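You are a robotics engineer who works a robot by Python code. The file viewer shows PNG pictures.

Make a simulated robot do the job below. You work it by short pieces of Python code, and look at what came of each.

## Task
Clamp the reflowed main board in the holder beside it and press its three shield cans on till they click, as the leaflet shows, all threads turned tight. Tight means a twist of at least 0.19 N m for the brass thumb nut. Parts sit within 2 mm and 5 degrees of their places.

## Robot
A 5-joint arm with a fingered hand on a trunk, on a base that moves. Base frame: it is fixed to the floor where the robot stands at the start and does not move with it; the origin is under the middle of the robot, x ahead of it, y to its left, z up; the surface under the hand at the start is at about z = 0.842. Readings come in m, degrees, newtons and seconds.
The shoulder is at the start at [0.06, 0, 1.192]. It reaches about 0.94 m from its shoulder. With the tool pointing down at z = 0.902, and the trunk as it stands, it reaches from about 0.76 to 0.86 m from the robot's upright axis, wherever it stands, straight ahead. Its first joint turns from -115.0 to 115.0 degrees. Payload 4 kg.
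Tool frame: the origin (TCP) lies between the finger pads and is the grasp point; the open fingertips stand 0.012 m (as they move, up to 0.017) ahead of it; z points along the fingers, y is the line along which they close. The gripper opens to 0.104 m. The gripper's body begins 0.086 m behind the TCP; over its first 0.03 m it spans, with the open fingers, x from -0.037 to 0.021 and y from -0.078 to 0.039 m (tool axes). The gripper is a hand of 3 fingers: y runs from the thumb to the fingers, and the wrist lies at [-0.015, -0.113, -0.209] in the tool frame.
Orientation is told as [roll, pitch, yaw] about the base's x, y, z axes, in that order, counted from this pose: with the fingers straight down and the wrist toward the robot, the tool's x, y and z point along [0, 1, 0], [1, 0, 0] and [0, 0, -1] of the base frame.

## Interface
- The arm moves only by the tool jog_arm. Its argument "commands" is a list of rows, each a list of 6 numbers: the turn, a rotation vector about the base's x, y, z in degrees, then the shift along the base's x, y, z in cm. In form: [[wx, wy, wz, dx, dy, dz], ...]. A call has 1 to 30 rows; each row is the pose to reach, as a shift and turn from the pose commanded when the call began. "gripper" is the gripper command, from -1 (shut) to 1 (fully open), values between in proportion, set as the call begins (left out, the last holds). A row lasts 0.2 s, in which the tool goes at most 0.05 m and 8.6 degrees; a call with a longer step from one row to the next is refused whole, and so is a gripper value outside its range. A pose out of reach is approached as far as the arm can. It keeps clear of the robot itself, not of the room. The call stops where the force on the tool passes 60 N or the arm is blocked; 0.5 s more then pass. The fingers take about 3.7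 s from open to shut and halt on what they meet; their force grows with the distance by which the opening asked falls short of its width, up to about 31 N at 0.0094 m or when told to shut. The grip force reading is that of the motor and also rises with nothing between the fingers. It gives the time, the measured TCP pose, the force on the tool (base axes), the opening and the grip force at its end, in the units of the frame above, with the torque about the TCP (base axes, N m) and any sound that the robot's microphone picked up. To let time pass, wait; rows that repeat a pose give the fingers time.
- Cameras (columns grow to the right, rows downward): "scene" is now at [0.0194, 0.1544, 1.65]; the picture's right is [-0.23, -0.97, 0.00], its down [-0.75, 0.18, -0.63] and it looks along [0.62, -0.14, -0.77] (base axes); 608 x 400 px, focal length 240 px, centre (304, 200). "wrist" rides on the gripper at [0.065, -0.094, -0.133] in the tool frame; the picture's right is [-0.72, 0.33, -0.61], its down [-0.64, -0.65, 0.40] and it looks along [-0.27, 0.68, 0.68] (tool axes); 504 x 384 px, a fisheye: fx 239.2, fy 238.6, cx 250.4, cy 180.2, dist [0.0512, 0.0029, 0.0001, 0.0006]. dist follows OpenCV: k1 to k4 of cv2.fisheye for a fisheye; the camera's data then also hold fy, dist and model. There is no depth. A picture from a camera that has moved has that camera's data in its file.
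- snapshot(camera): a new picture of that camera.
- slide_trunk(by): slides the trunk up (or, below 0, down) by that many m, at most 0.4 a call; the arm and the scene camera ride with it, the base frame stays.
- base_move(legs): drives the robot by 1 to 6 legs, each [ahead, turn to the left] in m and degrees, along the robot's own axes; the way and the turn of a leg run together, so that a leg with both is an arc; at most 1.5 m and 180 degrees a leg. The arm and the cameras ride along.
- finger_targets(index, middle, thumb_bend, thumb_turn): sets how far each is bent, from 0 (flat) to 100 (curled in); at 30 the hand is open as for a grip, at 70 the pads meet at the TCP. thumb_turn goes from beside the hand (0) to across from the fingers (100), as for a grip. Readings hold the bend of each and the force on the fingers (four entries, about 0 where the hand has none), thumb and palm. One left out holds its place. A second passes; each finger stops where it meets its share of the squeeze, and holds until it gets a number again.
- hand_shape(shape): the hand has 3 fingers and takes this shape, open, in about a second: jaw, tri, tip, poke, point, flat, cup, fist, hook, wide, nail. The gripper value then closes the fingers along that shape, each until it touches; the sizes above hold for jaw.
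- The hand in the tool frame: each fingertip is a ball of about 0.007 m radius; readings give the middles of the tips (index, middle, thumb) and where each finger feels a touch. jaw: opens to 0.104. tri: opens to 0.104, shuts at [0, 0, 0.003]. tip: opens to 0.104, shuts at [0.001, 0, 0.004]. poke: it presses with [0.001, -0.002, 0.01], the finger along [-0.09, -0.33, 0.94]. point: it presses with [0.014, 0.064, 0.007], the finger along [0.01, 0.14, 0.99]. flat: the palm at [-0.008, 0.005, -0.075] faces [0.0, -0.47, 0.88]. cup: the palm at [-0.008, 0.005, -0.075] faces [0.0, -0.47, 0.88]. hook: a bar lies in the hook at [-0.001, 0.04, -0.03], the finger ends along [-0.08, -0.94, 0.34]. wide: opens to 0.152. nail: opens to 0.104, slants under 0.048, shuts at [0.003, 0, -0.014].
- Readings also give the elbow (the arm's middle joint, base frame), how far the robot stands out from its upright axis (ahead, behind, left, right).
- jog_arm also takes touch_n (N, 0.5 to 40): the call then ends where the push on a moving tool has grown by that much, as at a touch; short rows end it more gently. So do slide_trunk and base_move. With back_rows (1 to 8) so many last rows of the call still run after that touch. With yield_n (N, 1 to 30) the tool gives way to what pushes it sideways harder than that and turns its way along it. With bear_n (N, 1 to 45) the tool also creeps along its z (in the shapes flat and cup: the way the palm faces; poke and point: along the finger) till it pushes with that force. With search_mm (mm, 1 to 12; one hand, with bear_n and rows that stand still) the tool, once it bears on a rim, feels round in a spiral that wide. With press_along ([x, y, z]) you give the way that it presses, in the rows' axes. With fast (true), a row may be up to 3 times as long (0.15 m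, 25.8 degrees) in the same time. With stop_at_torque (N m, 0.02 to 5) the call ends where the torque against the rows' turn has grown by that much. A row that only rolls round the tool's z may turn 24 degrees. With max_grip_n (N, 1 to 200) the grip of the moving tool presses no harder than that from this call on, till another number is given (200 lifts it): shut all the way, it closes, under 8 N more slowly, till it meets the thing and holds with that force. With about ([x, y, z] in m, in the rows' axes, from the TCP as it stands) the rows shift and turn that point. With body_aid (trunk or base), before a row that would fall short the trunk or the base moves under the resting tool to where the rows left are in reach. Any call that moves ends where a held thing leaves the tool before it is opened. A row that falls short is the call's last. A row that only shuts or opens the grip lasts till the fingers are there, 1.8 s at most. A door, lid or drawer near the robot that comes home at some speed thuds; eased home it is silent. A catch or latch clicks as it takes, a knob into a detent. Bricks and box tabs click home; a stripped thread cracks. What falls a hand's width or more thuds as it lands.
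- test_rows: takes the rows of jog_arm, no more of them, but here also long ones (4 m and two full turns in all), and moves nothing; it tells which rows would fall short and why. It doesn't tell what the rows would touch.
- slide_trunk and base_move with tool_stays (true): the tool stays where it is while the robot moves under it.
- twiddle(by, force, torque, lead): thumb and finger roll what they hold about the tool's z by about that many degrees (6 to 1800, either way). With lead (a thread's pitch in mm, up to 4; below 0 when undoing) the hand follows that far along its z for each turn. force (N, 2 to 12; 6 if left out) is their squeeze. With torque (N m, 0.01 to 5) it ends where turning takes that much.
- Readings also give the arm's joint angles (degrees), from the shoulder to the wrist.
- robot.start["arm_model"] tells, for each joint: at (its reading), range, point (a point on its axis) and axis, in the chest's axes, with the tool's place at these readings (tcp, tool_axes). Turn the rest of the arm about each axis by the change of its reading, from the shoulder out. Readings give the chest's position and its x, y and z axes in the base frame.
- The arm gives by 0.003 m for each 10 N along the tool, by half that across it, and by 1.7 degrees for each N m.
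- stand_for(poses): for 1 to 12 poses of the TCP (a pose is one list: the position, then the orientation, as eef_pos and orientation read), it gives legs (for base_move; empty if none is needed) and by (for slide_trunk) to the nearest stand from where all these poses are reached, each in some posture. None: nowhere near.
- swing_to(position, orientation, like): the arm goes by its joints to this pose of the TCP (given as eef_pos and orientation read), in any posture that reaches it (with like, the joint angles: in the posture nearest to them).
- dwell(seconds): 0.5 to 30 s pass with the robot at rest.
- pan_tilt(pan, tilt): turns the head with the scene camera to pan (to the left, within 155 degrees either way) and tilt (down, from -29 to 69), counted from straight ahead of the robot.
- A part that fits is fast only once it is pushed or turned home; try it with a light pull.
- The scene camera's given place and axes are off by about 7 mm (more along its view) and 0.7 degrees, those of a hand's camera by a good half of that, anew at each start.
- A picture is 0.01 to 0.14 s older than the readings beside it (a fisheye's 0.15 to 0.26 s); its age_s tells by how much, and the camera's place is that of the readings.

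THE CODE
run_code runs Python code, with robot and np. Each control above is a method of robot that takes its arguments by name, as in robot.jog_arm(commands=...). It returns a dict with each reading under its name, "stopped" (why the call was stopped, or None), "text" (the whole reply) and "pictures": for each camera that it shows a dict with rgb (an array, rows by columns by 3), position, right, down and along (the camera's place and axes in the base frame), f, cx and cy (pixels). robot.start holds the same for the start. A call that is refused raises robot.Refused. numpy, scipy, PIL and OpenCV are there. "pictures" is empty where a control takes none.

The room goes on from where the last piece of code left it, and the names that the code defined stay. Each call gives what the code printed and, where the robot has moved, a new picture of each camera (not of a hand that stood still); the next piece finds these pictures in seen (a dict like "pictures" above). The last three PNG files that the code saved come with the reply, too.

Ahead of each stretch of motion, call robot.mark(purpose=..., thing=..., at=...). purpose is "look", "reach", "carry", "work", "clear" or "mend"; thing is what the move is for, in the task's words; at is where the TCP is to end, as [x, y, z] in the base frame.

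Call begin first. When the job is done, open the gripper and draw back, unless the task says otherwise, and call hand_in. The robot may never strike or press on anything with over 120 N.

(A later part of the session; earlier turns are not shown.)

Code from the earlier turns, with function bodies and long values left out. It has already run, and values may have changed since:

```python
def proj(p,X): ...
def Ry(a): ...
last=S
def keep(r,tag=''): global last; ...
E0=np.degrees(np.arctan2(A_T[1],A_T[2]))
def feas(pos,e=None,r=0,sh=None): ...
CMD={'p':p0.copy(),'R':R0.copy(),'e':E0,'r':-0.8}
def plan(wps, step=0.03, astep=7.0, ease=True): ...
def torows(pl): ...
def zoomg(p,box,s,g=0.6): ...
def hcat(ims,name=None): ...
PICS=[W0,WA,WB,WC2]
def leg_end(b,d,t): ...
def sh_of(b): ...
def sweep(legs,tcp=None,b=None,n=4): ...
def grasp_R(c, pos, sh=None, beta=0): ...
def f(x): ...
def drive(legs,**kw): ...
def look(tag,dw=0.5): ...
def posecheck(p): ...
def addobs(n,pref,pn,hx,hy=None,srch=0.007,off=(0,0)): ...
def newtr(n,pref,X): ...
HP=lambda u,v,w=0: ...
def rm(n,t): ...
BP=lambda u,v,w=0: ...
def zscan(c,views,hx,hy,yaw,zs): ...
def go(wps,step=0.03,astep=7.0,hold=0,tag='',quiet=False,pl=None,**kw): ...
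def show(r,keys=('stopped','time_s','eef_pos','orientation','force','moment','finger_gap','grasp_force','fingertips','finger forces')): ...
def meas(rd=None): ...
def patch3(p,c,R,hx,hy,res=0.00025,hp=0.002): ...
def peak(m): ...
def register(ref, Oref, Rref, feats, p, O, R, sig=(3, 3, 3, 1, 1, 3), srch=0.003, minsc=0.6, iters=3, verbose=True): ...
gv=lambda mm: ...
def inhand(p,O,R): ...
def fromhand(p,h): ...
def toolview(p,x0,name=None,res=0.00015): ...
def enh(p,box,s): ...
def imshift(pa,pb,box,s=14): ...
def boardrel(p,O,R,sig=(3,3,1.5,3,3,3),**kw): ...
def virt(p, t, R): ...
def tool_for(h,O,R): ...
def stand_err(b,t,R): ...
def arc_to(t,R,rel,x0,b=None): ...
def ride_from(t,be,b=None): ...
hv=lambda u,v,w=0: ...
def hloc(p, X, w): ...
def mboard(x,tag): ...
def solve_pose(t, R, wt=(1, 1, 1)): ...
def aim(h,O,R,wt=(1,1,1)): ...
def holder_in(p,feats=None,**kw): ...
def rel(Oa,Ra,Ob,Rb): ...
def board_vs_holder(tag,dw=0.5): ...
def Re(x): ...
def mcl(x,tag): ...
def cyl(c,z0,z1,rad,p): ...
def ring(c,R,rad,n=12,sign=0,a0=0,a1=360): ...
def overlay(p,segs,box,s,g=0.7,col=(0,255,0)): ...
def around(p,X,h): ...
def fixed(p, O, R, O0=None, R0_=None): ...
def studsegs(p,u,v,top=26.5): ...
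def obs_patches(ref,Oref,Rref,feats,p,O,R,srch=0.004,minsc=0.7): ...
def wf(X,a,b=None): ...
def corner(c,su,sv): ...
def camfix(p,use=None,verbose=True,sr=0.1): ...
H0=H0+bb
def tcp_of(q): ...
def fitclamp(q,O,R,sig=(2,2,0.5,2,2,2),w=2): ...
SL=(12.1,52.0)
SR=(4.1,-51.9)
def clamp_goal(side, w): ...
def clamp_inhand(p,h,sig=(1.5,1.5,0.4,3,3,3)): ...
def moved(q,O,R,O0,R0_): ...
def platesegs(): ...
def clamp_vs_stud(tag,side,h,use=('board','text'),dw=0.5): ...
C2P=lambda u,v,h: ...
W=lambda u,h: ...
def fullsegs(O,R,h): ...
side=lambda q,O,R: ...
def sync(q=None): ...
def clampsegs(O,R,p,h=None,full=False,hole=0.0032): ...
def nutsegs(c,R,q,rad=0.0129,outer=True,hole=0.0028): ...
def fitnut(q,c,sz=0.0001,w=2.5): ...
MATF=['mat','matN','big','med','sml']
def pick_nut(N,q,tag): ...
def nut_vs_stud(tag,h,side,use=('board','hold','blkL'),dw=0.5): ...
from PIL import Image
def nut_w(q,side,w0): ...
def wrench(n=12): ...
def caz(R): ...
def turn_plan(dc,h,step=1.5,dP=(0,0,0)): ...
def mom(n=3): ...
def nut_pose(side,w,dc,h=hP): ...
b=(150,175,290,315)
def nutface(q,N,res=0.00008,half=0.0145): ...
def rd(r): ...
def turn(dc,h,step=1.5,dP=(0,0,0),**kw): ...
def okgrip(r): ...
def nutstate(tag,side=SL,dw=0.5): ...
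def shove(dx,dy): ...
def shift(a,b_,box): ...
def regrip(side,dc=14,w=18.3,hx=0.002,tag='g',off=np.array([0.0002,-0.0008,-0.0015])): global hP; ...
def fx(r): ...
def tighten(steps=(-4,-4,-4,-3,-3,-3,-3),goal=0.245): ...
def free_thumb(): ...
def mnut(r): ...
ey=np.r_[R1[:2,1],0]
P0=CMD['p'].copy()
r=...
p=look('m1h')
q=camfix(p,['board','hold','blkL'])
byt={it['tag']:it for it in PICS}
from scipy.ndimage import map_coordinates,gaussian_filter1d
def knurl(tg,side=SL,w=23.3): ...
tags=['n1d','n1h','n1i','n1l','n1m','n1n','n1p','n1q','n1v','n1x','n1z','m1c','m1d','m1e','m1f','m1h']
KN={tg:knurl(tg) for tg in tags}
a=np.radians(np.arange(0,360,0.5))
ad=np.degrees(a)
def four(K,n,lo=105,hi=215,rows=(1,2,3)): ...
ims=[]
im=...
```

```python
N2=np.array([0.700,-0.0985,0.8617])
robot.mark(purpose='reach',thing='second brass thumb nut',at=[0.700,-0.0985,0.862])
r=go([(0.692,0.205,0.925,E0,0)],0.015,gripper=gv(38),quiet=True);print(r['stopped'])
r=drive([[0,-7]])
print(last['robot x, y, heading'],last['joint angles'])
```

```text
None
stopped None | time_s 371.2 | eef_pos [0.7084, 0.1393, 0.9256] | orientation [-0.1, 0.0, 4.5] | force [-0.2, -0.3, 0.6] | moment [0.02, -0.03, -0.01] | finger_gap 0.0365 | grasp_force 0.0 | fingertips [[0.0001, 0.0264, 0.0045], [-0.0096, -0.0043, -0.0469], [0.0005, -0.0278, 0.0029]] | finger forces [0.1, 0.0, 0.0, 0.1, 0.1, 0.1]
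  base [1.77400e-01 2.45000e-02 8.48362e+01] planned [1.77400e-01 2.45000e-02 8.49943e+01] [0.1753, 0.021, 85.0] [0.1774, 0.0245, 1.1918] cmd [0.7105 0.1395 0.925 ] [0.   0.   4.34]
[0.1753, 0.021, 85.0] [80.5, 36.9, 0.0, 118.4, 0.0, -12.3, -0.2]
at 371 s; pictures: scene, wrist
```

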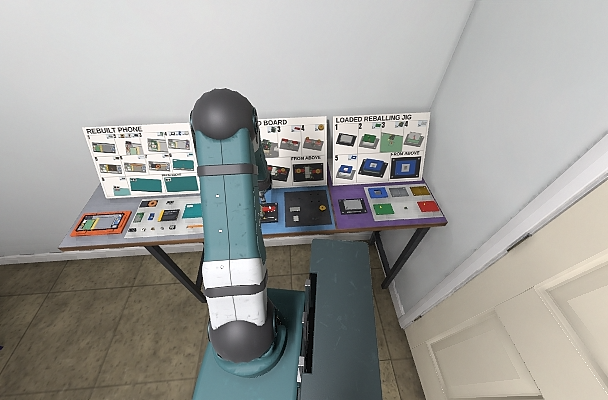

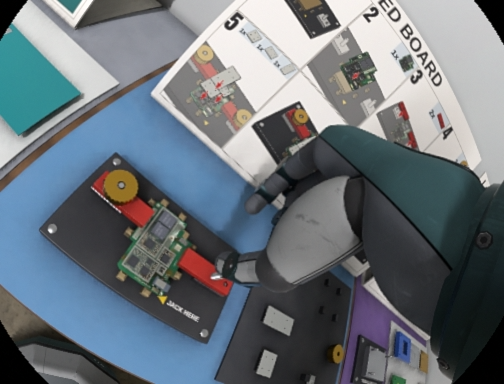

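```python
p=look('k0');q=camfix(p,['board','hold','text','mat','big','med']);t,R=tcp_of(q);print(t,CMD['p'],proj(q,N2))
b4=(310,330,360,380);imA=overlay(q,nutsegs(N2,0,q),b4,10)
pl=plan([(0.703,-0.05,0.915),(N2[0],N2[1],0.895),(N2[0],N2[1],0.882)],0.035)
print(robot.test_rows(commands=torows(pl))['text'])
r=go(None,pl=pl);print(last['joint angles'])
p=look('k1');q=camfix(p,MATF+['hold']);N2=fitnut(q,N2,w=5);N2=fitnut(q,N2);t,R=tcp_of(q);print(N2,t)
hcat([imA,overlay(q,nutsegs(N2,0,q),b,5),zoomg(p,b,5,0.6)],'a.png')
```

```text
k0 n 25 rms 0.24 [ 0.04  0.13  0.05  0.37  0.66 -1.18]
[0.70832244 0.13925088 0.92515614] [0.71048095 0.13947003 0.925     ] [339.77494808 355.03570148]
every row is in reach
fingertips at the last pose, as now bent (base frame): [[0.723, -0.107, 0.878], [0.691, -0.105, 0.929], [0.673, -0.089, 0.879]]
stopped None | time_s 374.0 | eef_pos [0.6995, -0.0978, 0.8813] | orientation [-0.2, 0.2, -20.7] | force [0.1, 0.1, 0.5] | moment [0.01, -0.01, -0.01] | finger_gap 0.0365 | grasp_force 0.2 | fingertips [[0.0001, 0.0264, 0.0045], [-0.0096, -0.0043, -0.0469], [0.0005, -0.0278, 0.0029]] | finger forces [0.0, 0.1, 0.0, 0.0, 0.1, 0.0]
  cmd [ 0.7    -0.0985  0.882 ] [  0.     0.   -21.03] meas [ 0.7    -0.0976  0.8821]
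[105.8, 44.9, 0.0, 112.7, 0.0, -14.4, -0.2]
k1 n 9 rms 0.22 [ 0.03  0.03  0.02  0.22 -0.27 -0.67]
n 62 rms px 0.21 x [0.7, -0.0972, 0.8617, 0.0127, 0.0028] sd [0.0001, 0.0001, 0.0001, 0.0, 0.0001]
n 62 rms px 0.21 x [0.7, -0.0972, 0.8617, 0.0127, 0.0028] sd [0.0001, 0.0001, 0.0001, 0.0, 0.0001]
[ 0.69995724 -0.0972384   0.861698  ] [ 0.69869597 -0.09814244  0.88323206]
at 374 s; pictures: scene, wrist, a.png
```

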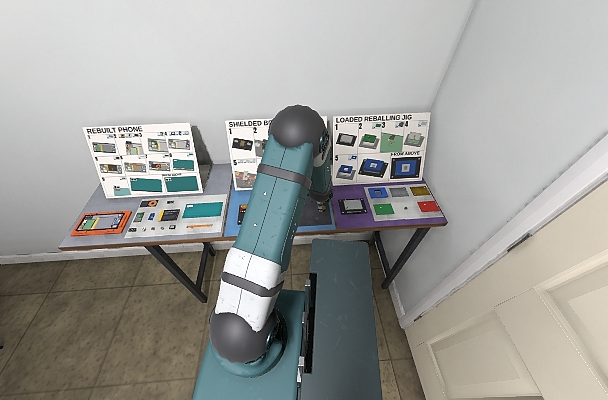

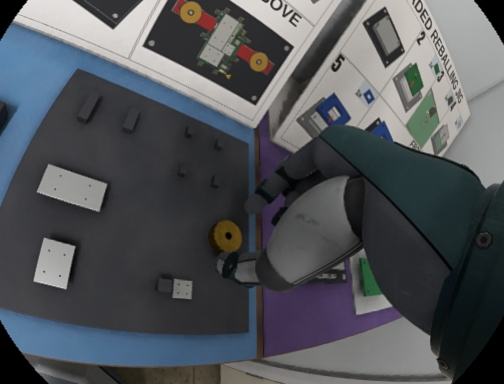

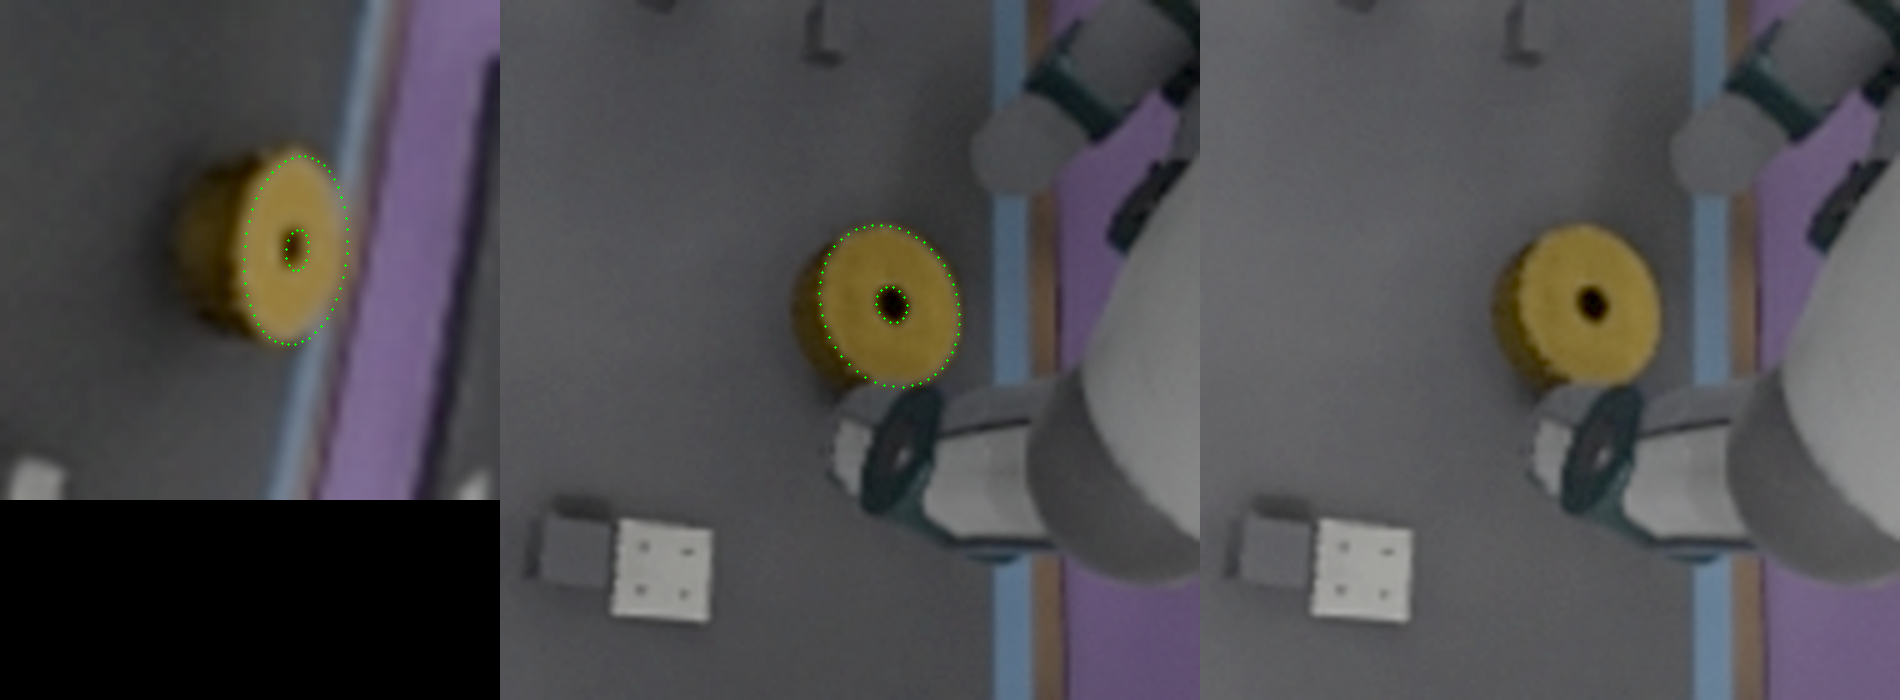

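```python
hN,q,N2=pick_nut(N2+R@np.array([0.0003,0.0007,0]),q,'k2')
rd(last)
hcat([overlay(q,nutsegs(N2,0,q),b,5),zoomg(q,b,5,0.6)],'a.png')
```

```text
stopped None | time_s 377.6 | eef_pos [0.7012, -0.0988, 0.8594] | orientation [-0.2, 0.2, -20.7] | force [-0.7, 1.2, -0.6] | moment [-0.02, -0.02, -0.01] | finger_gap 0.0213 | grasp_force 7.2 | fingertips [[-0.0001, 0.0171, 0.0039], [-0.0077, -0.003, -0.0529], [0.0008, -0.0166, 0.0025]] | finger forces [6.8, 0.0, 0.0, 0.0, 6.8, 0.0]
  extra: {'mean force': [-0.05, -0.01, 0.0], 'touch': [[-0.0001, 0.0119, 0.0035], None, [-0.0002, -0.0118, 0.0026]]}
  cmd [ 0.702  -0.0976  0.8594] [  0.     0.   -20.86] meas [ 0.702  -0.0978  0.8595]
k2g n 9 rms 0.30 [ 0.04  0.15 -0.05  1.19 -0.63  0.08]
n 50 rms px 0.39 x [0.7008, -0.0977, 0.8617, 0.0125, 0.0029] sd [0.0001, 0.0001, 0.0001, 0.0, 0.0]
nut in tool [ 0.6 -0.1 -1.2]
c -20.9 M [0.0, 0.0, -0.01] Ftool [ 0.2 -0.1 -0.3] gap 0.0213 g 7.2 ff [6.8, 6.8] idx [-0.1 17.1  3.9] thb [  0.8 -16.6   2.5]
at 378 s; pictures: scene, wrist, a.png
```

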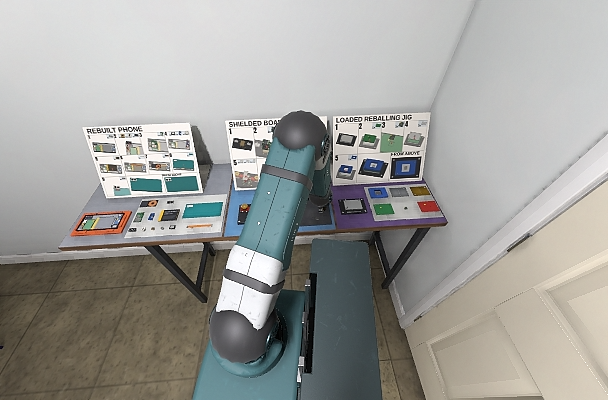

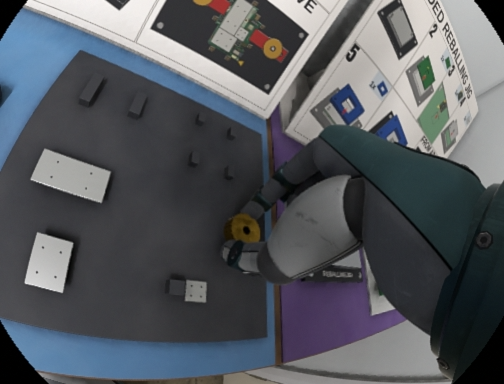

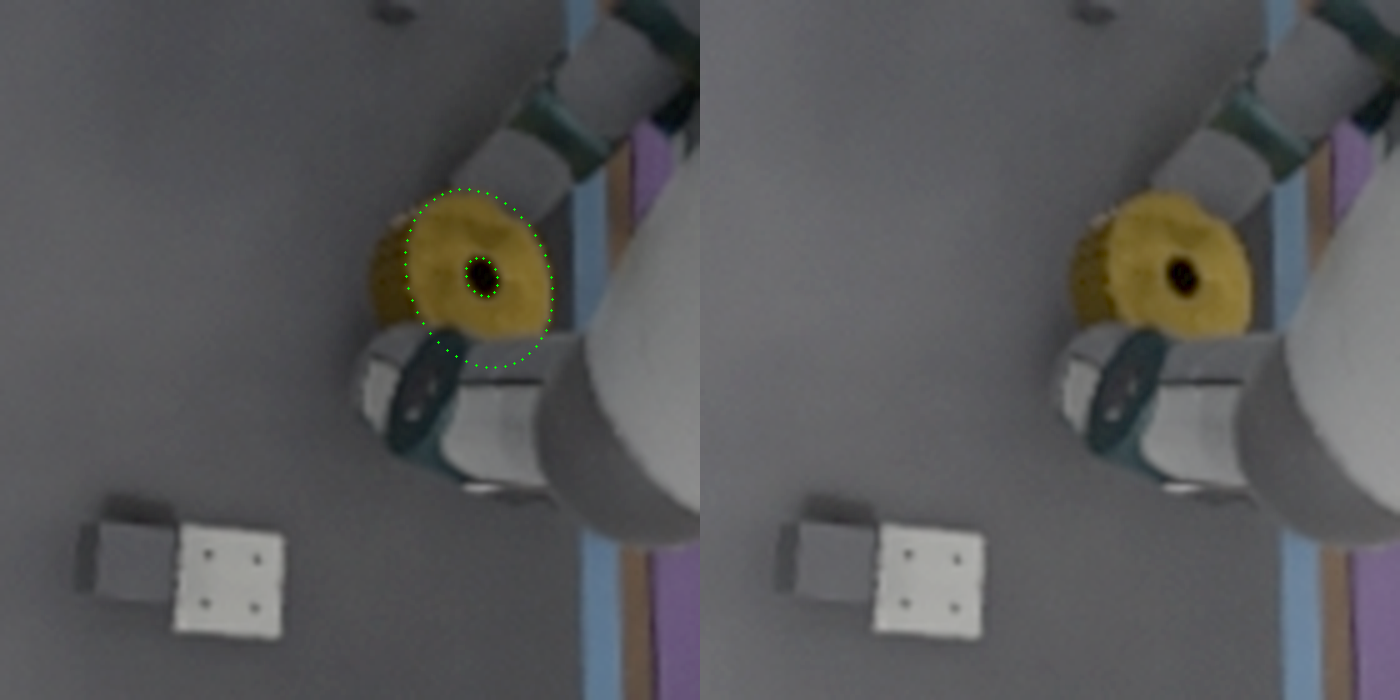

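```python
G=hv(*SR,41.5);T=G-feas(G)@hN+np.array([0.0012,-0.0003,0.0005])
robot.mark(purpose='carry',thing='second brass thumb nut',at=[float(x) for x in T-[0,0,0.014]])
P0=CMD['p']
pl=plan([(P0[0],P0[1],P0[2]+0.006),(P0[0],P0[1]+0.003,P0[2]+0.022),(P0[0],P0[1]+0.025,P0[2]+0.045),(T[0],T[1]-0.04,0.917),(T[0],T[1]-0.012,0.916),(T[0],T[1],0.911),tuple(T)],0.03)
r=go(None,pl=pl)
q,c=nut_vs_stud('k3',hN,SR,use=('board','hold','text'))
```

```text
stopped None | time_s 381.1 | eef_pos [0.6881, 0.1186, 0.9041] | orientation [0.0, 0.2, 2.3] | force [-0.2, -0.2, 0.2] | moment [0.03, 0.01, 0.01] | finger_gap 0.0211 | grasp_force 7.8 | fingertips [[-0.0001, 0.0171, 0.0039], [-0.0081, -0.0026, -0.0586], [0.0008, -0.0166, 0.0025]] | finger forces [6.7, 0.0, 0.0, 0.0, 6.7, 0.0]
  extra: {'touch': [[0.0002, 0.0119, 0.0041], None, [0.0004, -0.0116, 0.0039]]}
  cmd [0.6894 0.1184 0.9045] [0.   0.   2.16] meas [0.688  0.1192 0.9045]
k3 n 21 rms 0.20 [ 0.01  0.04 -0.09  0.37  1.18  0.45]
n 44 rms px 0.37 x [0.6859, 0.1197, 0.9064, 0.0124, 0.0029] sd [0.0002, 0.0001, 0.0002, 0.0001, 0.0001]
nut top in holder [  2.06 -51.25  42.72] stud (4.1, -51.9) in tool [ 0.7 -0.1 -1.2] force [0.2, -0.29, -0.25] ori [-0.11  0.16  2.19]
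at 382 s; pictures: scene, wrist, a.png
```

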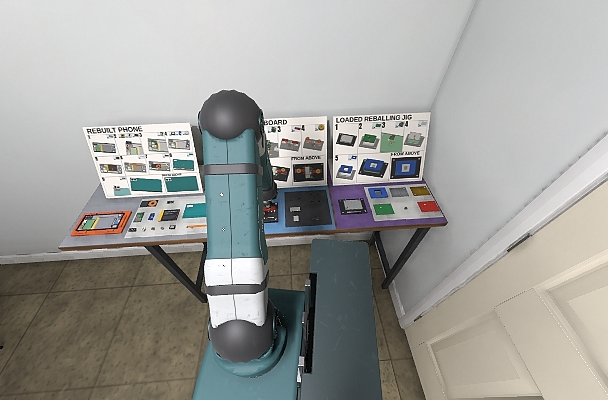

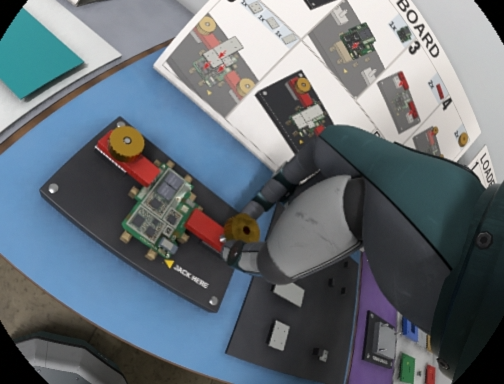

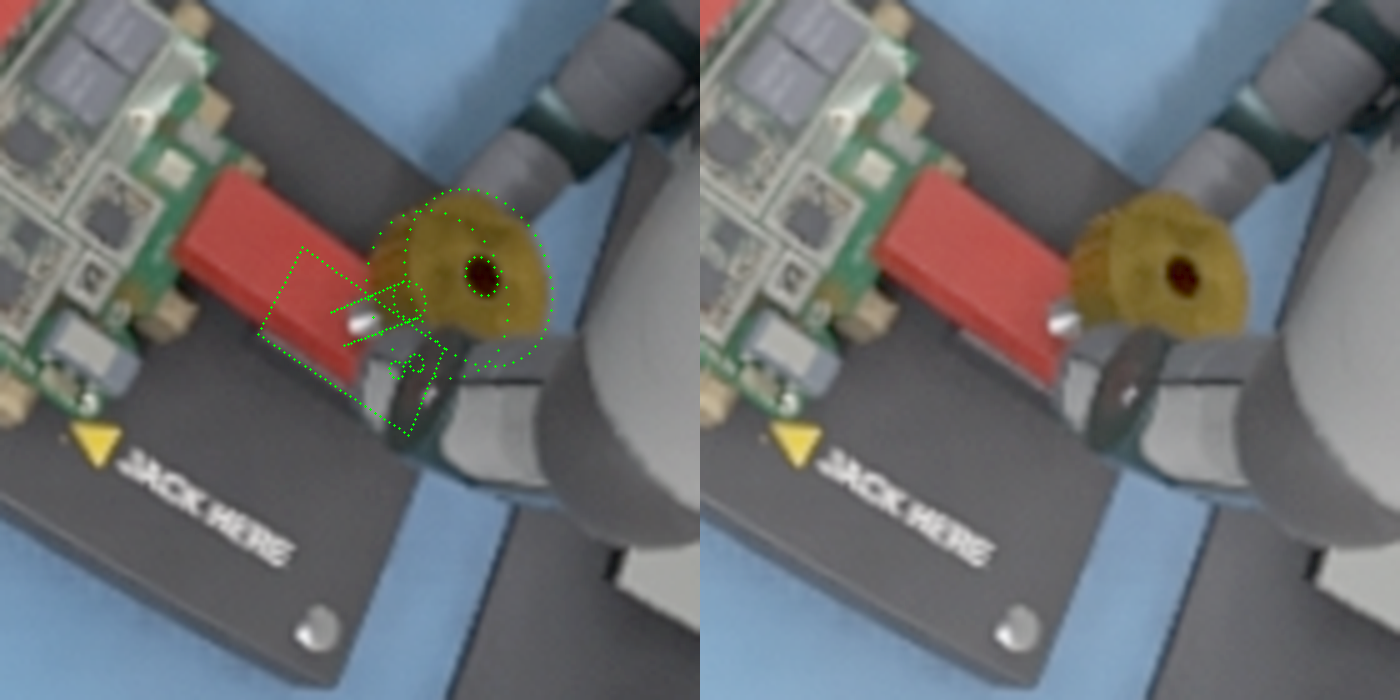

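```python
d=hv(SR[0],SR[1],42.72)-c;T=CMD['p']+d
pl=plan([(T[0],T[1],T[2]-0.002)],0.002)
CMD_=dict(CMD);CMD['p']=T-[0,0,0.002];pl+=plan([(T[0],T[1],T[2]-0.0175)],0.0008);CMD.update(CMD_)
r=go(None,pl=pl,touch_n=2.5)
q,c=nut_vs_stud('k4',hN,SR,use=('board','hold','text'))
```

```text
stopped stopped in row 15: the force on the tool changed by as much as was asked; the commanded pose now lies on the row's line, as far along as the tool got | time_s 385.2 | eef_pos [0.6884, 0.1179, 0.8949] | orientation [-0.1, 0.1, 2.2] | force [-1.2, 0.8, -0.9] | moment [0.0, 0.03, 0.01] | finger_gap 0.0211 | grasp_force 6.8 | fingertips [[-0.0001, 0.0171, 0.0039], [-0.0081, -0.0026, -0.0586], [0.0003, -0.0176, 0.003]] | finger forces [6.6, 0.1, 0.1, 0.0, 7.8, 0.1]
  extra: {'touch': [[-0.0001, 0.0118, 0.0045], None, [-0.0004, -0.0116, 0.003]]}
  cmd [0.6915 0.1179 0.8939] [0.   0.   2.08] meas [0.6891 0.1184 0.8939]
k4 n 21 rms 0.22 [-0.02  0.05 -0.03  0.01  0.55 -0.47]
n 46 rms px 0.40 x [0.6884, 0.119, 0.8951, 0.0121, 0.0028] sd [0.0002, 0.0001, 0.0002, 0.0001, 0.0001]
nut top in holder [  4.47 -52.15  31.4 ] stud (4.1, -51.9) in tool [ 1.1 -0.3 -1.2] force [-1.13, 1.1, -0.2] ori [-0.09  0.15  2.18]
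at 386 s; pictures: scene, wrist, a.png
```

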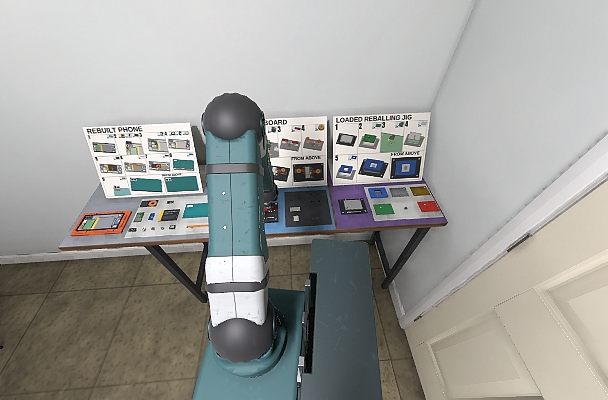

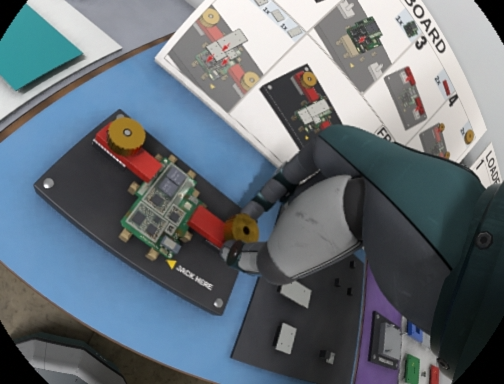

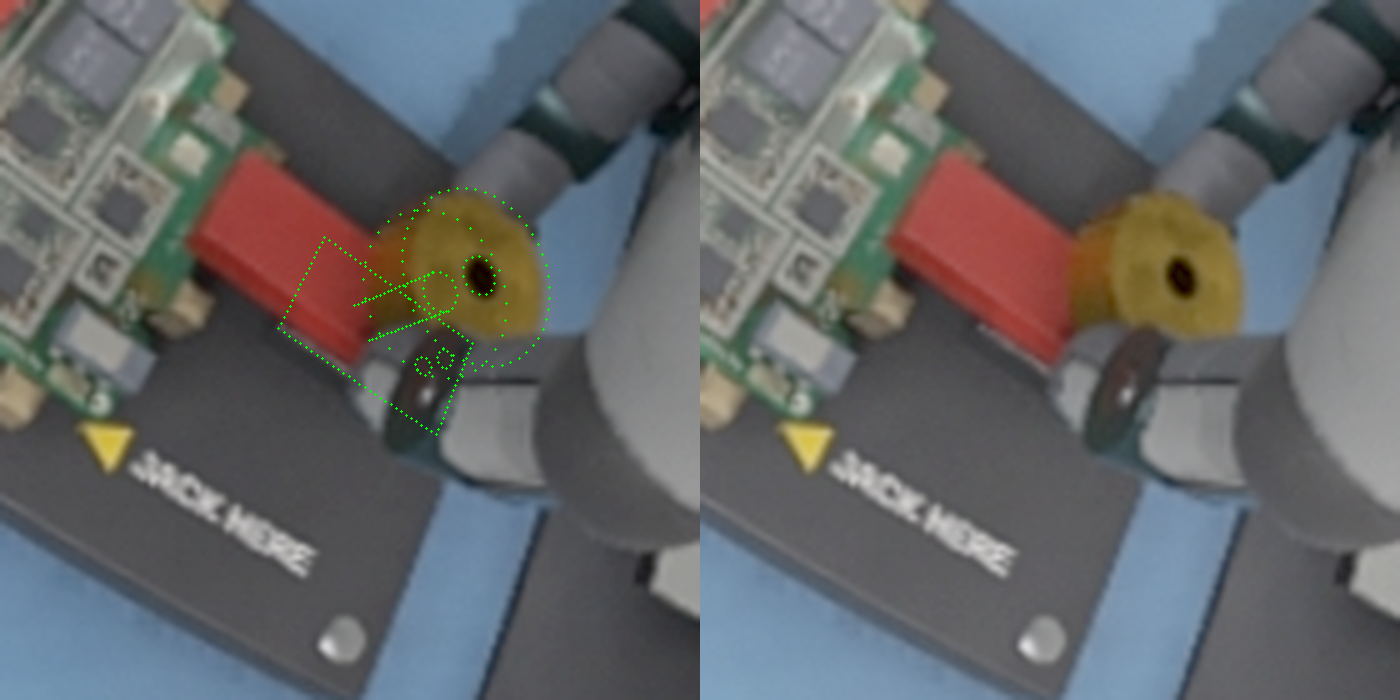

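```python
T=CMD['p']+np.array([-0.0007,0.0006,0])
r=go([(T[0],T[1],T[2]-0.0005),(T[0],T[1],T[2]-0.0062)],0.0007,touch_n=3)
q,c=nut_vs_stud('k5',hN,SR,use=('board','hold','text'))
```

```text
stopped stopped in row 11: the force on the tool changed by as much as was asked; the commanded pose now lies on the row's line, as far along as the tool got | time_s 388.5 | eef_pos [0.6877, 0.119, 0.8895] | orientation [0.0, 0.1, 2.3] | force [-0.6, 0.6, 1.3] | moment [-0.01, -0.01, 0.02] | finger_gap 0.0216 | grasp_force 6.9 | fingertips [[-0.0002, 0.0175, 0.0028], [-0.0081, -0.0026, -0.0586], [0.001, -0.0179, 0.0031]] | finger forces [6.9, 0.0, 0.0, 0.0, 7.5, 0.0]
  extra: {'touch': [[0.0002, 0.0116, 0.0035], None, [0.0005, -0.0121, 0.0029]]}
  cmd [0.6908 0.1185 0.8896] [0.   0.   2.15] meas [0.6889 0.1188 0.8896]
k5 n 21 rms 0.22 [-0.02  0.05 -0.02  0.83 -0.29 -0.08]
n 42 rms px 0.36 x [0.688, 0.1192, 0.8913, 0.0125, 0.003] sd [0.0002, 0.0001, 0.0002, 0.0001, 0.0001]
nut top in holder [  4.1  -51.89  27.58] stud (4.1, -51.9) in tool [ 0.9 -0.3 -1.2] force [-0.53, 1.07, 1.14] ori [-0.    0.17  2.2 ]
at 389 s; pictures: scene, wrist, a.png
```

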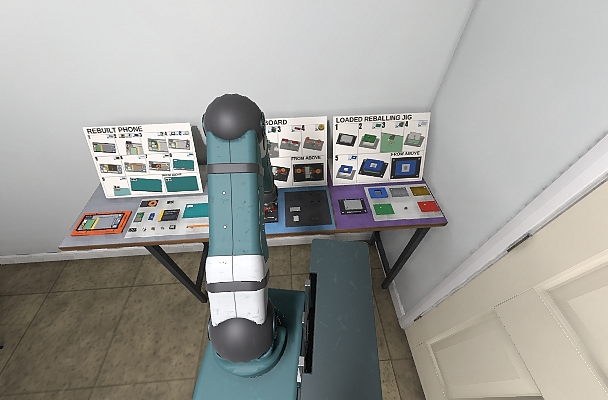

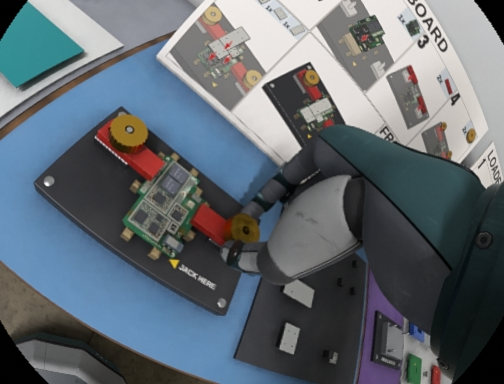

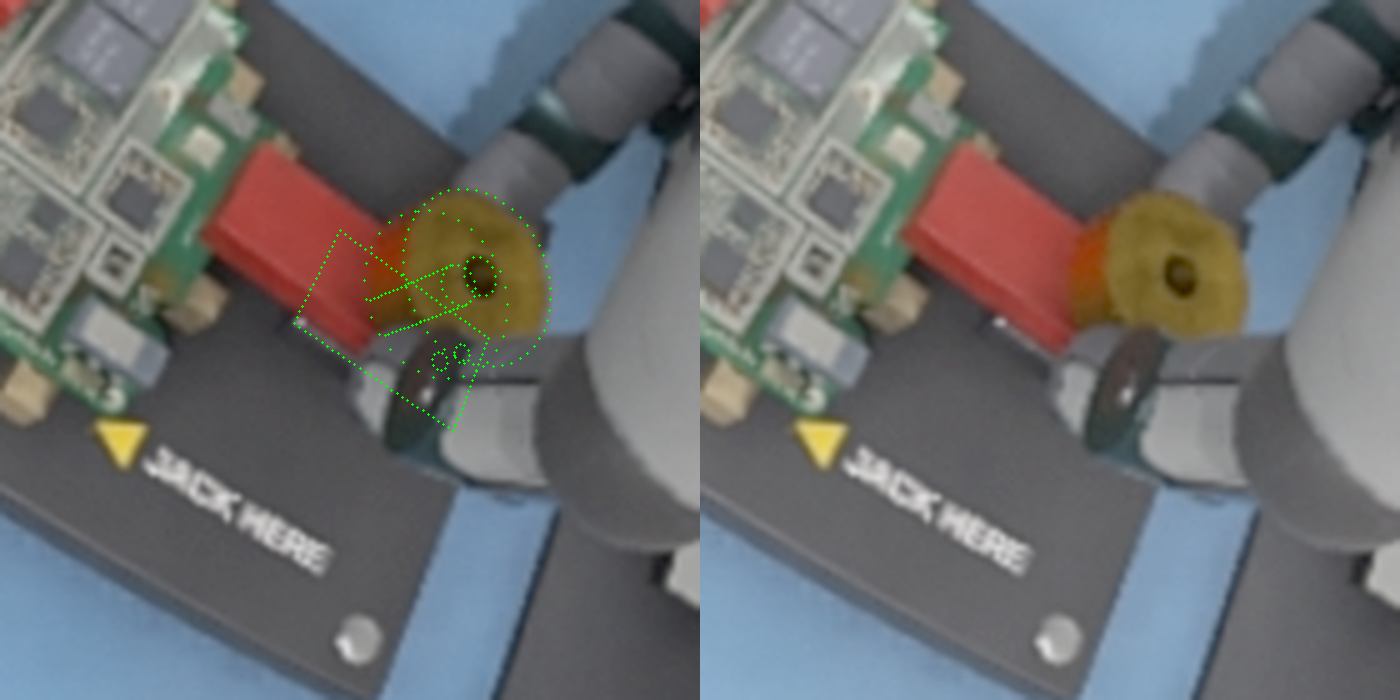

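```python
robot.mark(purpose='work',thing='second brass thumb nut',at=[float(x) for x in CMD['p']-[0,0,0.004]])
r=keep(robot.twiddle(by=1400,lead=1.25,torque=0.06),'tw4')
print({k:r.get(k) for k in ('fingers rolled','strokes','stopped','time_s','finger_gap','sound')})
sync()
q,c=nut_vs_stud('k6',hN,SR,use=('board','hold','text'));print(nut_w(q,SR,(c-H0)[2]*1000));rd(last)
```

```text
{'fingers rolled': 1052.0, 'strokes': 27, 'stopped': 'the twist at the wrist rose to the torque asked for', 'time_s': 442.5, 'finger_gap': 0.0298, 'sound': None}
k6 n 19 rms 0.20 [-0.03  0.02 -0.08 -0.85 -0.29 -1.51]
n 53 rms px 0.32 x [0.6879, 0.1193, 0.8875, 0.0126, 0.0032] sd [0.0001, 0.0001, 0.0002, 0.0, 0.0001]
nut top in holder [  4.   -51.87  23.83] stud (4.1, -51.9) in tool [ 1.8 -1.1 -1.2] force [-0.02, 0.1, 0.17] ori [-0.06  0.15  2.18]
n 53 rms px 0.36 x [0.0041, -0.0519, 0.0237, 0.0126, 0.0032] sd [0.0, 0.0, 0.0001, 0.0, 0.0001]
23.702016503613436
c 2.1 M [-0.02, 0.02, 0.0] Ftool [ 0.1 -0.  -0.2] gap 0.0305 g 0.1 ff [0.1, 0.1] idx [ 0.3 22.5  3.5] thb [  0.1 -22.3   3. ]
at 443 s; pictures: scene, wrist, a.png
```

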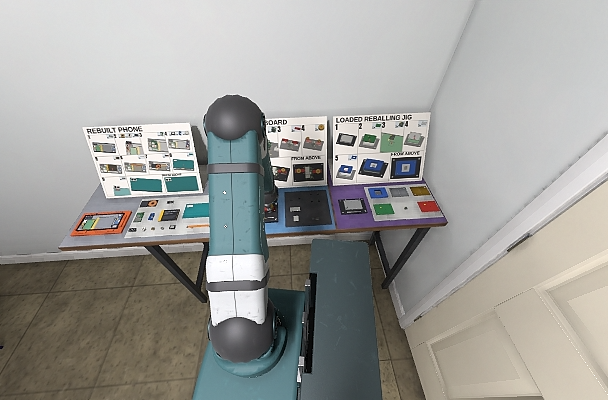

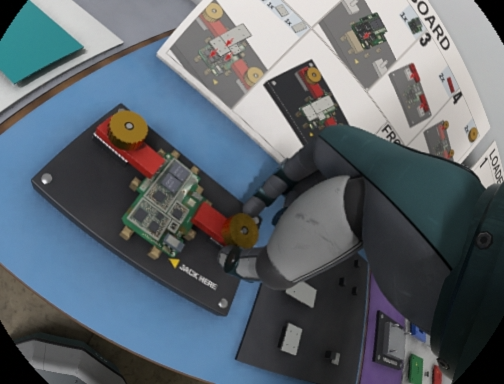

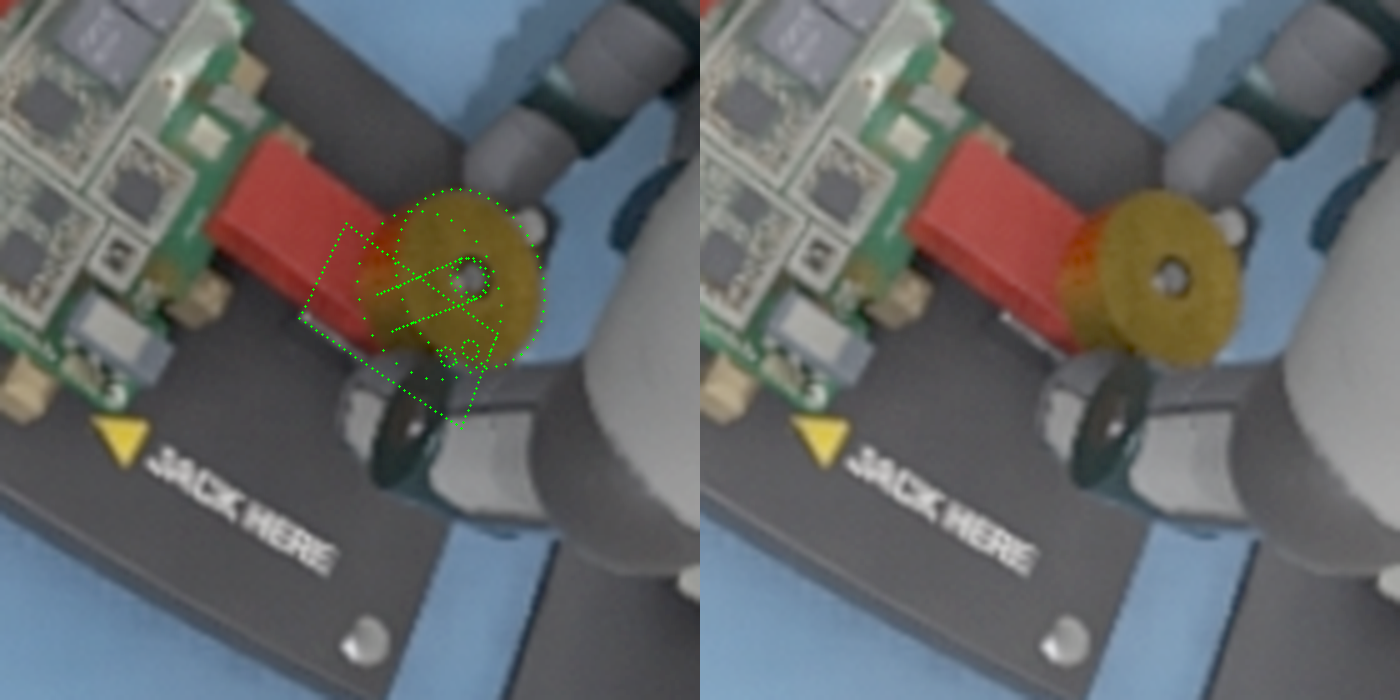

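```python
USE=['board','hold','text']
def nutstate(tag,side=SR,dw=0.5):
    p=look(tag,dw);q=camfix(p,USE,verbose=False);t,R=tcp_of(q);d=hv(*side,18.8)-t;F=np.array(last['mean force'])
    rd(last);print('    nut(mid) in tool',(R.T@d*1000).round(1),'Mnut %.3f'%(last['moment'][2]-np.cross(d,F)[2]),'touch',last.get('touch'));return q
t,R=tcp_of(q)
hP=np.array([0.0015,-0.0008,0.0035]);pos,R1,e,rr=nut_pose(SR,18.8,12,hP);T=CMD['p']+(pos-t)
robot.mark(purpose='work',thing='second brass thumb nut',at=[float(x) for x in pos])
r=go([(*T,e,rr)],astep=5,quiet=True)
r=go([tuple(T)],hold=1,gripper=gv(13.5),max_grip_n=16.5,quiet=True);rd(r)
q=nutstate('k7')
```

```text
c 14.3 M [0.0, -0.01, 0.04] Ftool [-0.1 -0.2  0. ] gap 0.0216 g 16.6 ff [14.4, 14.4] idx [-0.8 14.6  2.7] thb [  0.  -18.    3.3]  
c 14.3 M [0.02, 0.0, 0.02] Ftool [-0.3 -0.4  0.4] gap 0.0209 g 16.4 ff [13.3, 14.0] idx [ 0.8 15.6  2.9] thb [  0.  -18.    3.3]  
    nut(mid) in tool [ 1.3 -0.7  3.4] Mnut 0.019 touch [[0.0002, 0.0126, 0.0035], None, [-0.0006, -0.0131, 0.0021]]
at 446 s; pictures: scene, wrist
```

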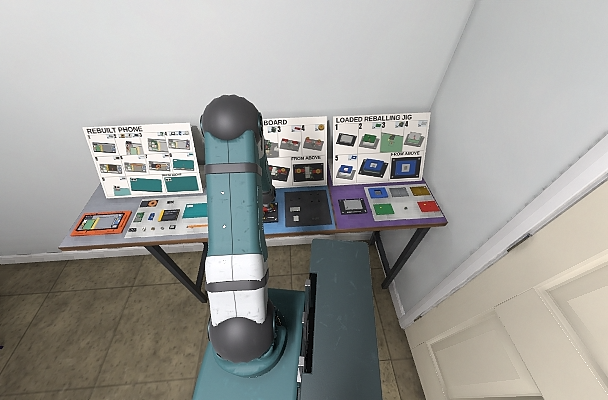

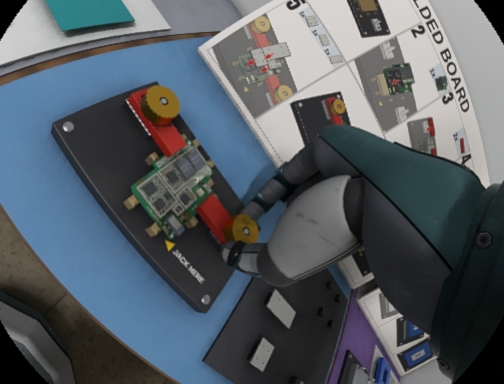

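```python
r=turn(-26,hP,step=1.5,stop_at_torque=0.18)
q=nutstate('k8')
hcat([zoomg(PICS[-2],b,5,0.6),zoomg(PICS[-1],b,5,0.6)],'a.png')
```

```text
c -11.7 M [0.03, -0.03, 0.09] Ftool [ 4.9  0.7 -1.3] gap 0.0219 g 16.3 ff [15.4, 14.1] idx [ 1.7 16.4  2.9] thb [  1.8 -17.2   3.1]  
c -11.7 M [-0.03, -0.01, 0.08] Ftool [4.3 1.1 0.5] gap 0.022 g 17.7 ff [15.0, 13.8] idx [ 1.7 16.4  2.9] thb [  1.8 -17.2   3.1]  
    nut(mid) in tool [-0.6 -0.6  2.9] Mnut 0.082 touch [[0.0006, 0.0114, 0.0033], None, [0.0007, -0.0121, 0.0029]]
at 452 s; pictures: scene, wrist, a.png
```

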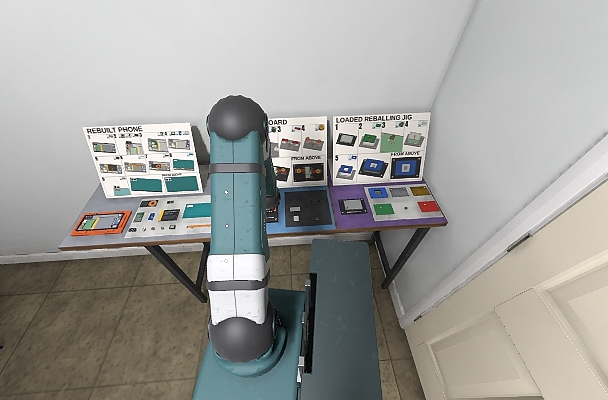

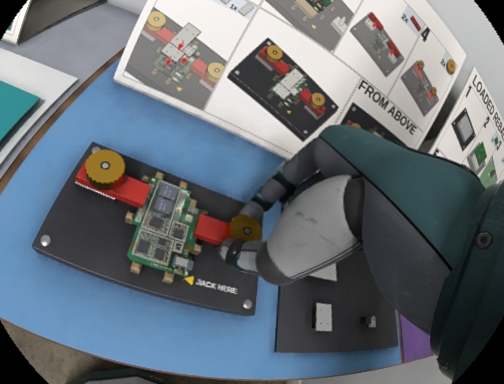

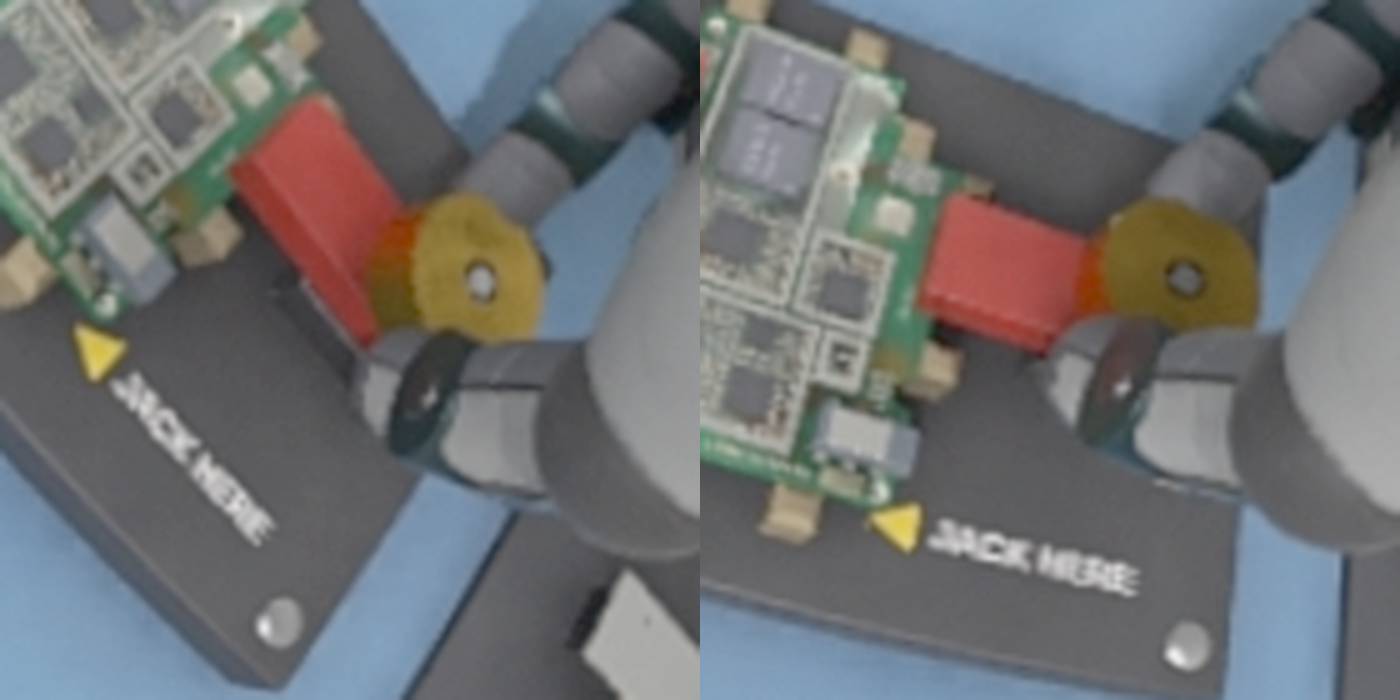

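```python
import io,contextlib
def knurl(tg,side=SR,w=23.7,use=None):
    p=[x for x in PICS if x['tag']==tg][-1];qq=camfix(p,use or USE,verbose=False)
    with contextlib.redirect_stdout(io.StringIO()): Nn=fitnut(qq,hv(*side,w))
    g=np.log(qq['rgb'].astype(float)[...,1]+5);rows=[]
    for rr_,dz in [(0.0116,0),(0.0121,0),(0.0125,0),(0.0125,0.001),(0.0125,0.002),(0.0125,0.003),(0.0125,0.004),(0.0125,0.005),(0.0125,0.006),(0.0125,0.007),(0.0125,0.008)]:
        P=Nn+np.stack([rr_*np.cos(a),rr_*np.sin(a),-dz+0*a],1);uv=proj(qq,P)-0.5
        v=map_coordinates(g,[uv[:,1],uv[:,0]],order=3);rows.append(v-gaussian_filter1d(v,10,mode='wrap'))
    return np.array(rows)
def phase(tg,side=SR,w=23.7,lo=70,hi=165,use=None):
    z=four(knurl(tg,side,w,use),24,lo,hi);return tg,round(1000*abs(z)),round(float(-np.degrees(np.angle(z))/24%15),1)
print([phase(k) for k in ('k6','k7','k8')])
print([phase(k,SL,23.3,80,175,['board','hold','blkL']) for k in ('n1e','n1f','n1h','n1i','n1j','n1q','n1r','n1s','n1t','n1u','n1v','n1w','n1x','n1z','m1a','m1c','m1h')])
```

```text
[('k6', 6, 2.7), ('k7', 15, 2.9), ('k8', 10, 0.6)]
[('n1e', 12, 14.1), ('n1f', 7, 0.3), ('n1h', 20, 13.5), ('n1i', 11, 12.3), ('n1j', 11, 11.3), ('n1q', 11, 11.8), ('n1r', 6, 12.5), ('n1s', 11, 10.5), ('n1t', 5, 10.6), ('n1u', 2, 6.7), ('n1v', 11, 11.1), ('n1w', 6, 7.2), ('n1x', 6, 8.4), ('n1z', 13, 10.2), ('m1a', 14, 6.0), ('m1c', 10, 7.7), ('m1h', 8, 6.0)]
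at 452 s; pictures: none, as the robot has not moved
```

```python
T=CMD['p']+np.r_[CMD['R'][:2,0],0]*0.0012
r=go([tuple(T)],0.002,hold=1,gripper=gv(32),max_grip_n=200,quiet=True);rd(r)
hP=np.array([0.002,-0.0008,0.0035]);pos,R1,e,rr=nut_pose(SR,18.6,13,hP)
p7=[x for x in PICS if x['tag']=='k7'][-1];t7=tcp_of(camfix(p7,USE,verbose=False))[0];T=pos+(p7['cmd'][0]-t7)
r=go([(*T,e,rr)],0.003,astep=6,quiet=True)
p=look('k9');q=camfix(p,USE,verbose=False);t,R=tcp_of(q);print('err mm',((pos-t)*1000).round(2),phase('k9'))
T=CMD['p']+0.7*(pos-t)
r=go([tuple(T)],hold=5,gripper=gv(14.3),quiet=True);rd(r)
def tighten(steps,goal=0.215):
    for dc in steps:
        if not okgrip(last): print('grip off');break
        if last['moment'][2]>=goal-0.02:
            m=[last['moment'][2]]
            for i in range(2): m.append(keep(robot.dwell(seconds=0.5))['moment'][2])
            print('   at rest',m)
            if np.mean(m)>=goal: break
        d=np.clip(0.5*(fx(last)+2)/3300,-0.0006,0.0006)
        r=turn(dc,hP,step=1.5,dP=tuple(np.r_[CMD['R'][:2,0]*d,0]))
tighten((-6,-4,-3,-2,-2,-2))
q=nutstate('k10');print(phase('k10'))
```

```text
c -11.6 M [0.0, 0.01, 0.01] Ftool [ 0.6 -0.7  0.6] gap 0.0299 g 0.1 ff [0.1, 0.0] idx [ 1.3 21.1  3. ] thb [  1.9 -22.2   3. ]  
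err mm [0.56 0.36 0.57] ('k9', 11, 14.1)
c 15.3 M [0.01, -0.04, -0.02] Ftool [-0.4 -0.2  0. ] gap 0.019 g 15.6 ff [13.2, 13.3] idx [ 0.8 15.3  3.6] thb [ -0.4 -18.3   1.7]  
c 9.3 M [0.02, -0.03, 0.03] Ftool [-0.7 -1.   1.2] gap 0.0189 g 15.0 ff [14.2, 14.8] idx [ 0.8 15.3  3.6] thb [ -1.8 -18.    1.7]  
c 5.3 M [0.04, -0.07, 0.08] Ftool [-1.3  2.4 -0.1] gap 0.019 g 15.1 ff [16.0, 14.0] idx [ 0.8 15.3  3.6] thb [ -1.8 -18.    1.7]  
c 2.3 M [-0.01, -0.05, 0.06] Ftool [-4.7  1.3 -0.8] gap 0.0198 g 17.7 ff [15.0, 15.4] idx [ 2.2 14.2  3.6] thb [ -1.8 -18.    1.7]  
c 0.3 M [0.0, -0.02, 0.18] Ftool [-2.3  2.9  0.7] gap 0.0193 g 17.9 ff [19.0, 16.7] idx [-0.3 14.8  4.8] thb [ -1.8 -18.    1.7]  
c -1.7 M [0.0, -0.06, 0.19] Ftool [-3.9  0.7 -1.5] gap 0.0192 g 15.4 ff [15.7, 15.8] idx [-0.3 14.8  4.8] thb [ -1.  -18.1   2.3]  
c -3.7 M [0.01, -0.02, 0.18] Ftool [-2.6  0.5 -0.8] gap 0.0194 g 16.7 ff [16.4, 16.1] idx [-0.3 14.8  4.8] thb [  0.5 -18.3   1.2]  
c -3.7 M [-0.01, -0.03, 0.19] Ftool [-2.3  0.6 -0.5] gap 0.0194 g 17.0 ff [16.3, 16.2] idx [-0.3 14.8  4.8] thb [  0.5 -18.3   1.2]  
    nut(mid) in tool [ 0.9 -1.   3.7] Mnut 0.188 touch [[-0.0009, 0.0108, 0.0043], None, [0.0011, -0.0125, 0.0018]]
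('k10', 9, 7.8)
at 463 s; pictures: scene, wrist
```

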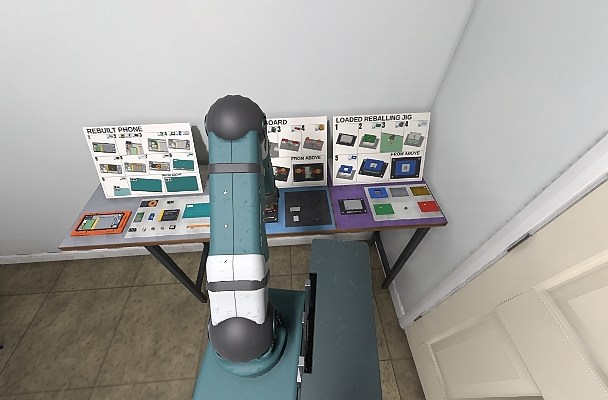

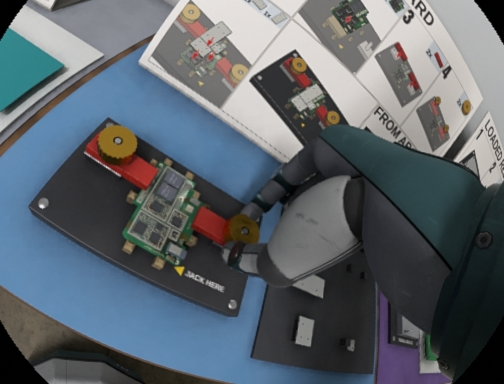

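```python
tighten((-3,-3,-2))
q=nutstate('k11');print(phase('k11'))
```

```text
c -6.7 M [0.0, -0.04, 0.21] Ftool [-2.5  0.9 -2. ] gap 0.0197 g 18.0 ff [16.6, 16.7] idx [-0.3 14.8  4.8] thb [  0.5 -18.3   1.2]  
   at rest [0.21, 0.17, 0.26]
c -9.7 M [-0.01, -0.05, 0.13] Ftool [ 4.7  1.5 -1.3] gap 0.0192 g 16.7 ff [15.9, 12.9] idx [-0.3 14.8  4.8] thb [  6.8 -16.1   2.1]  
grip off
c -9.7 M [0.0, -0.04, 0.09] Ftool [ 5.   1.1 -1.5] gap 0.019 g 15.6 ff [15.6, 13.7] idx [-0.3 14.8  4.8] thb [  6.  -16.7   2.7]  
    nut(mid) in tool [-0.6 -1.5  3.1] Mnut 0.097 touch [[-0.0009, 0.0114, 0.0031], None, [0.0046, -0.0116, 0.0017]]
('k11', 7, 2.9)
at 466 s; pictures: scene, wrist
```

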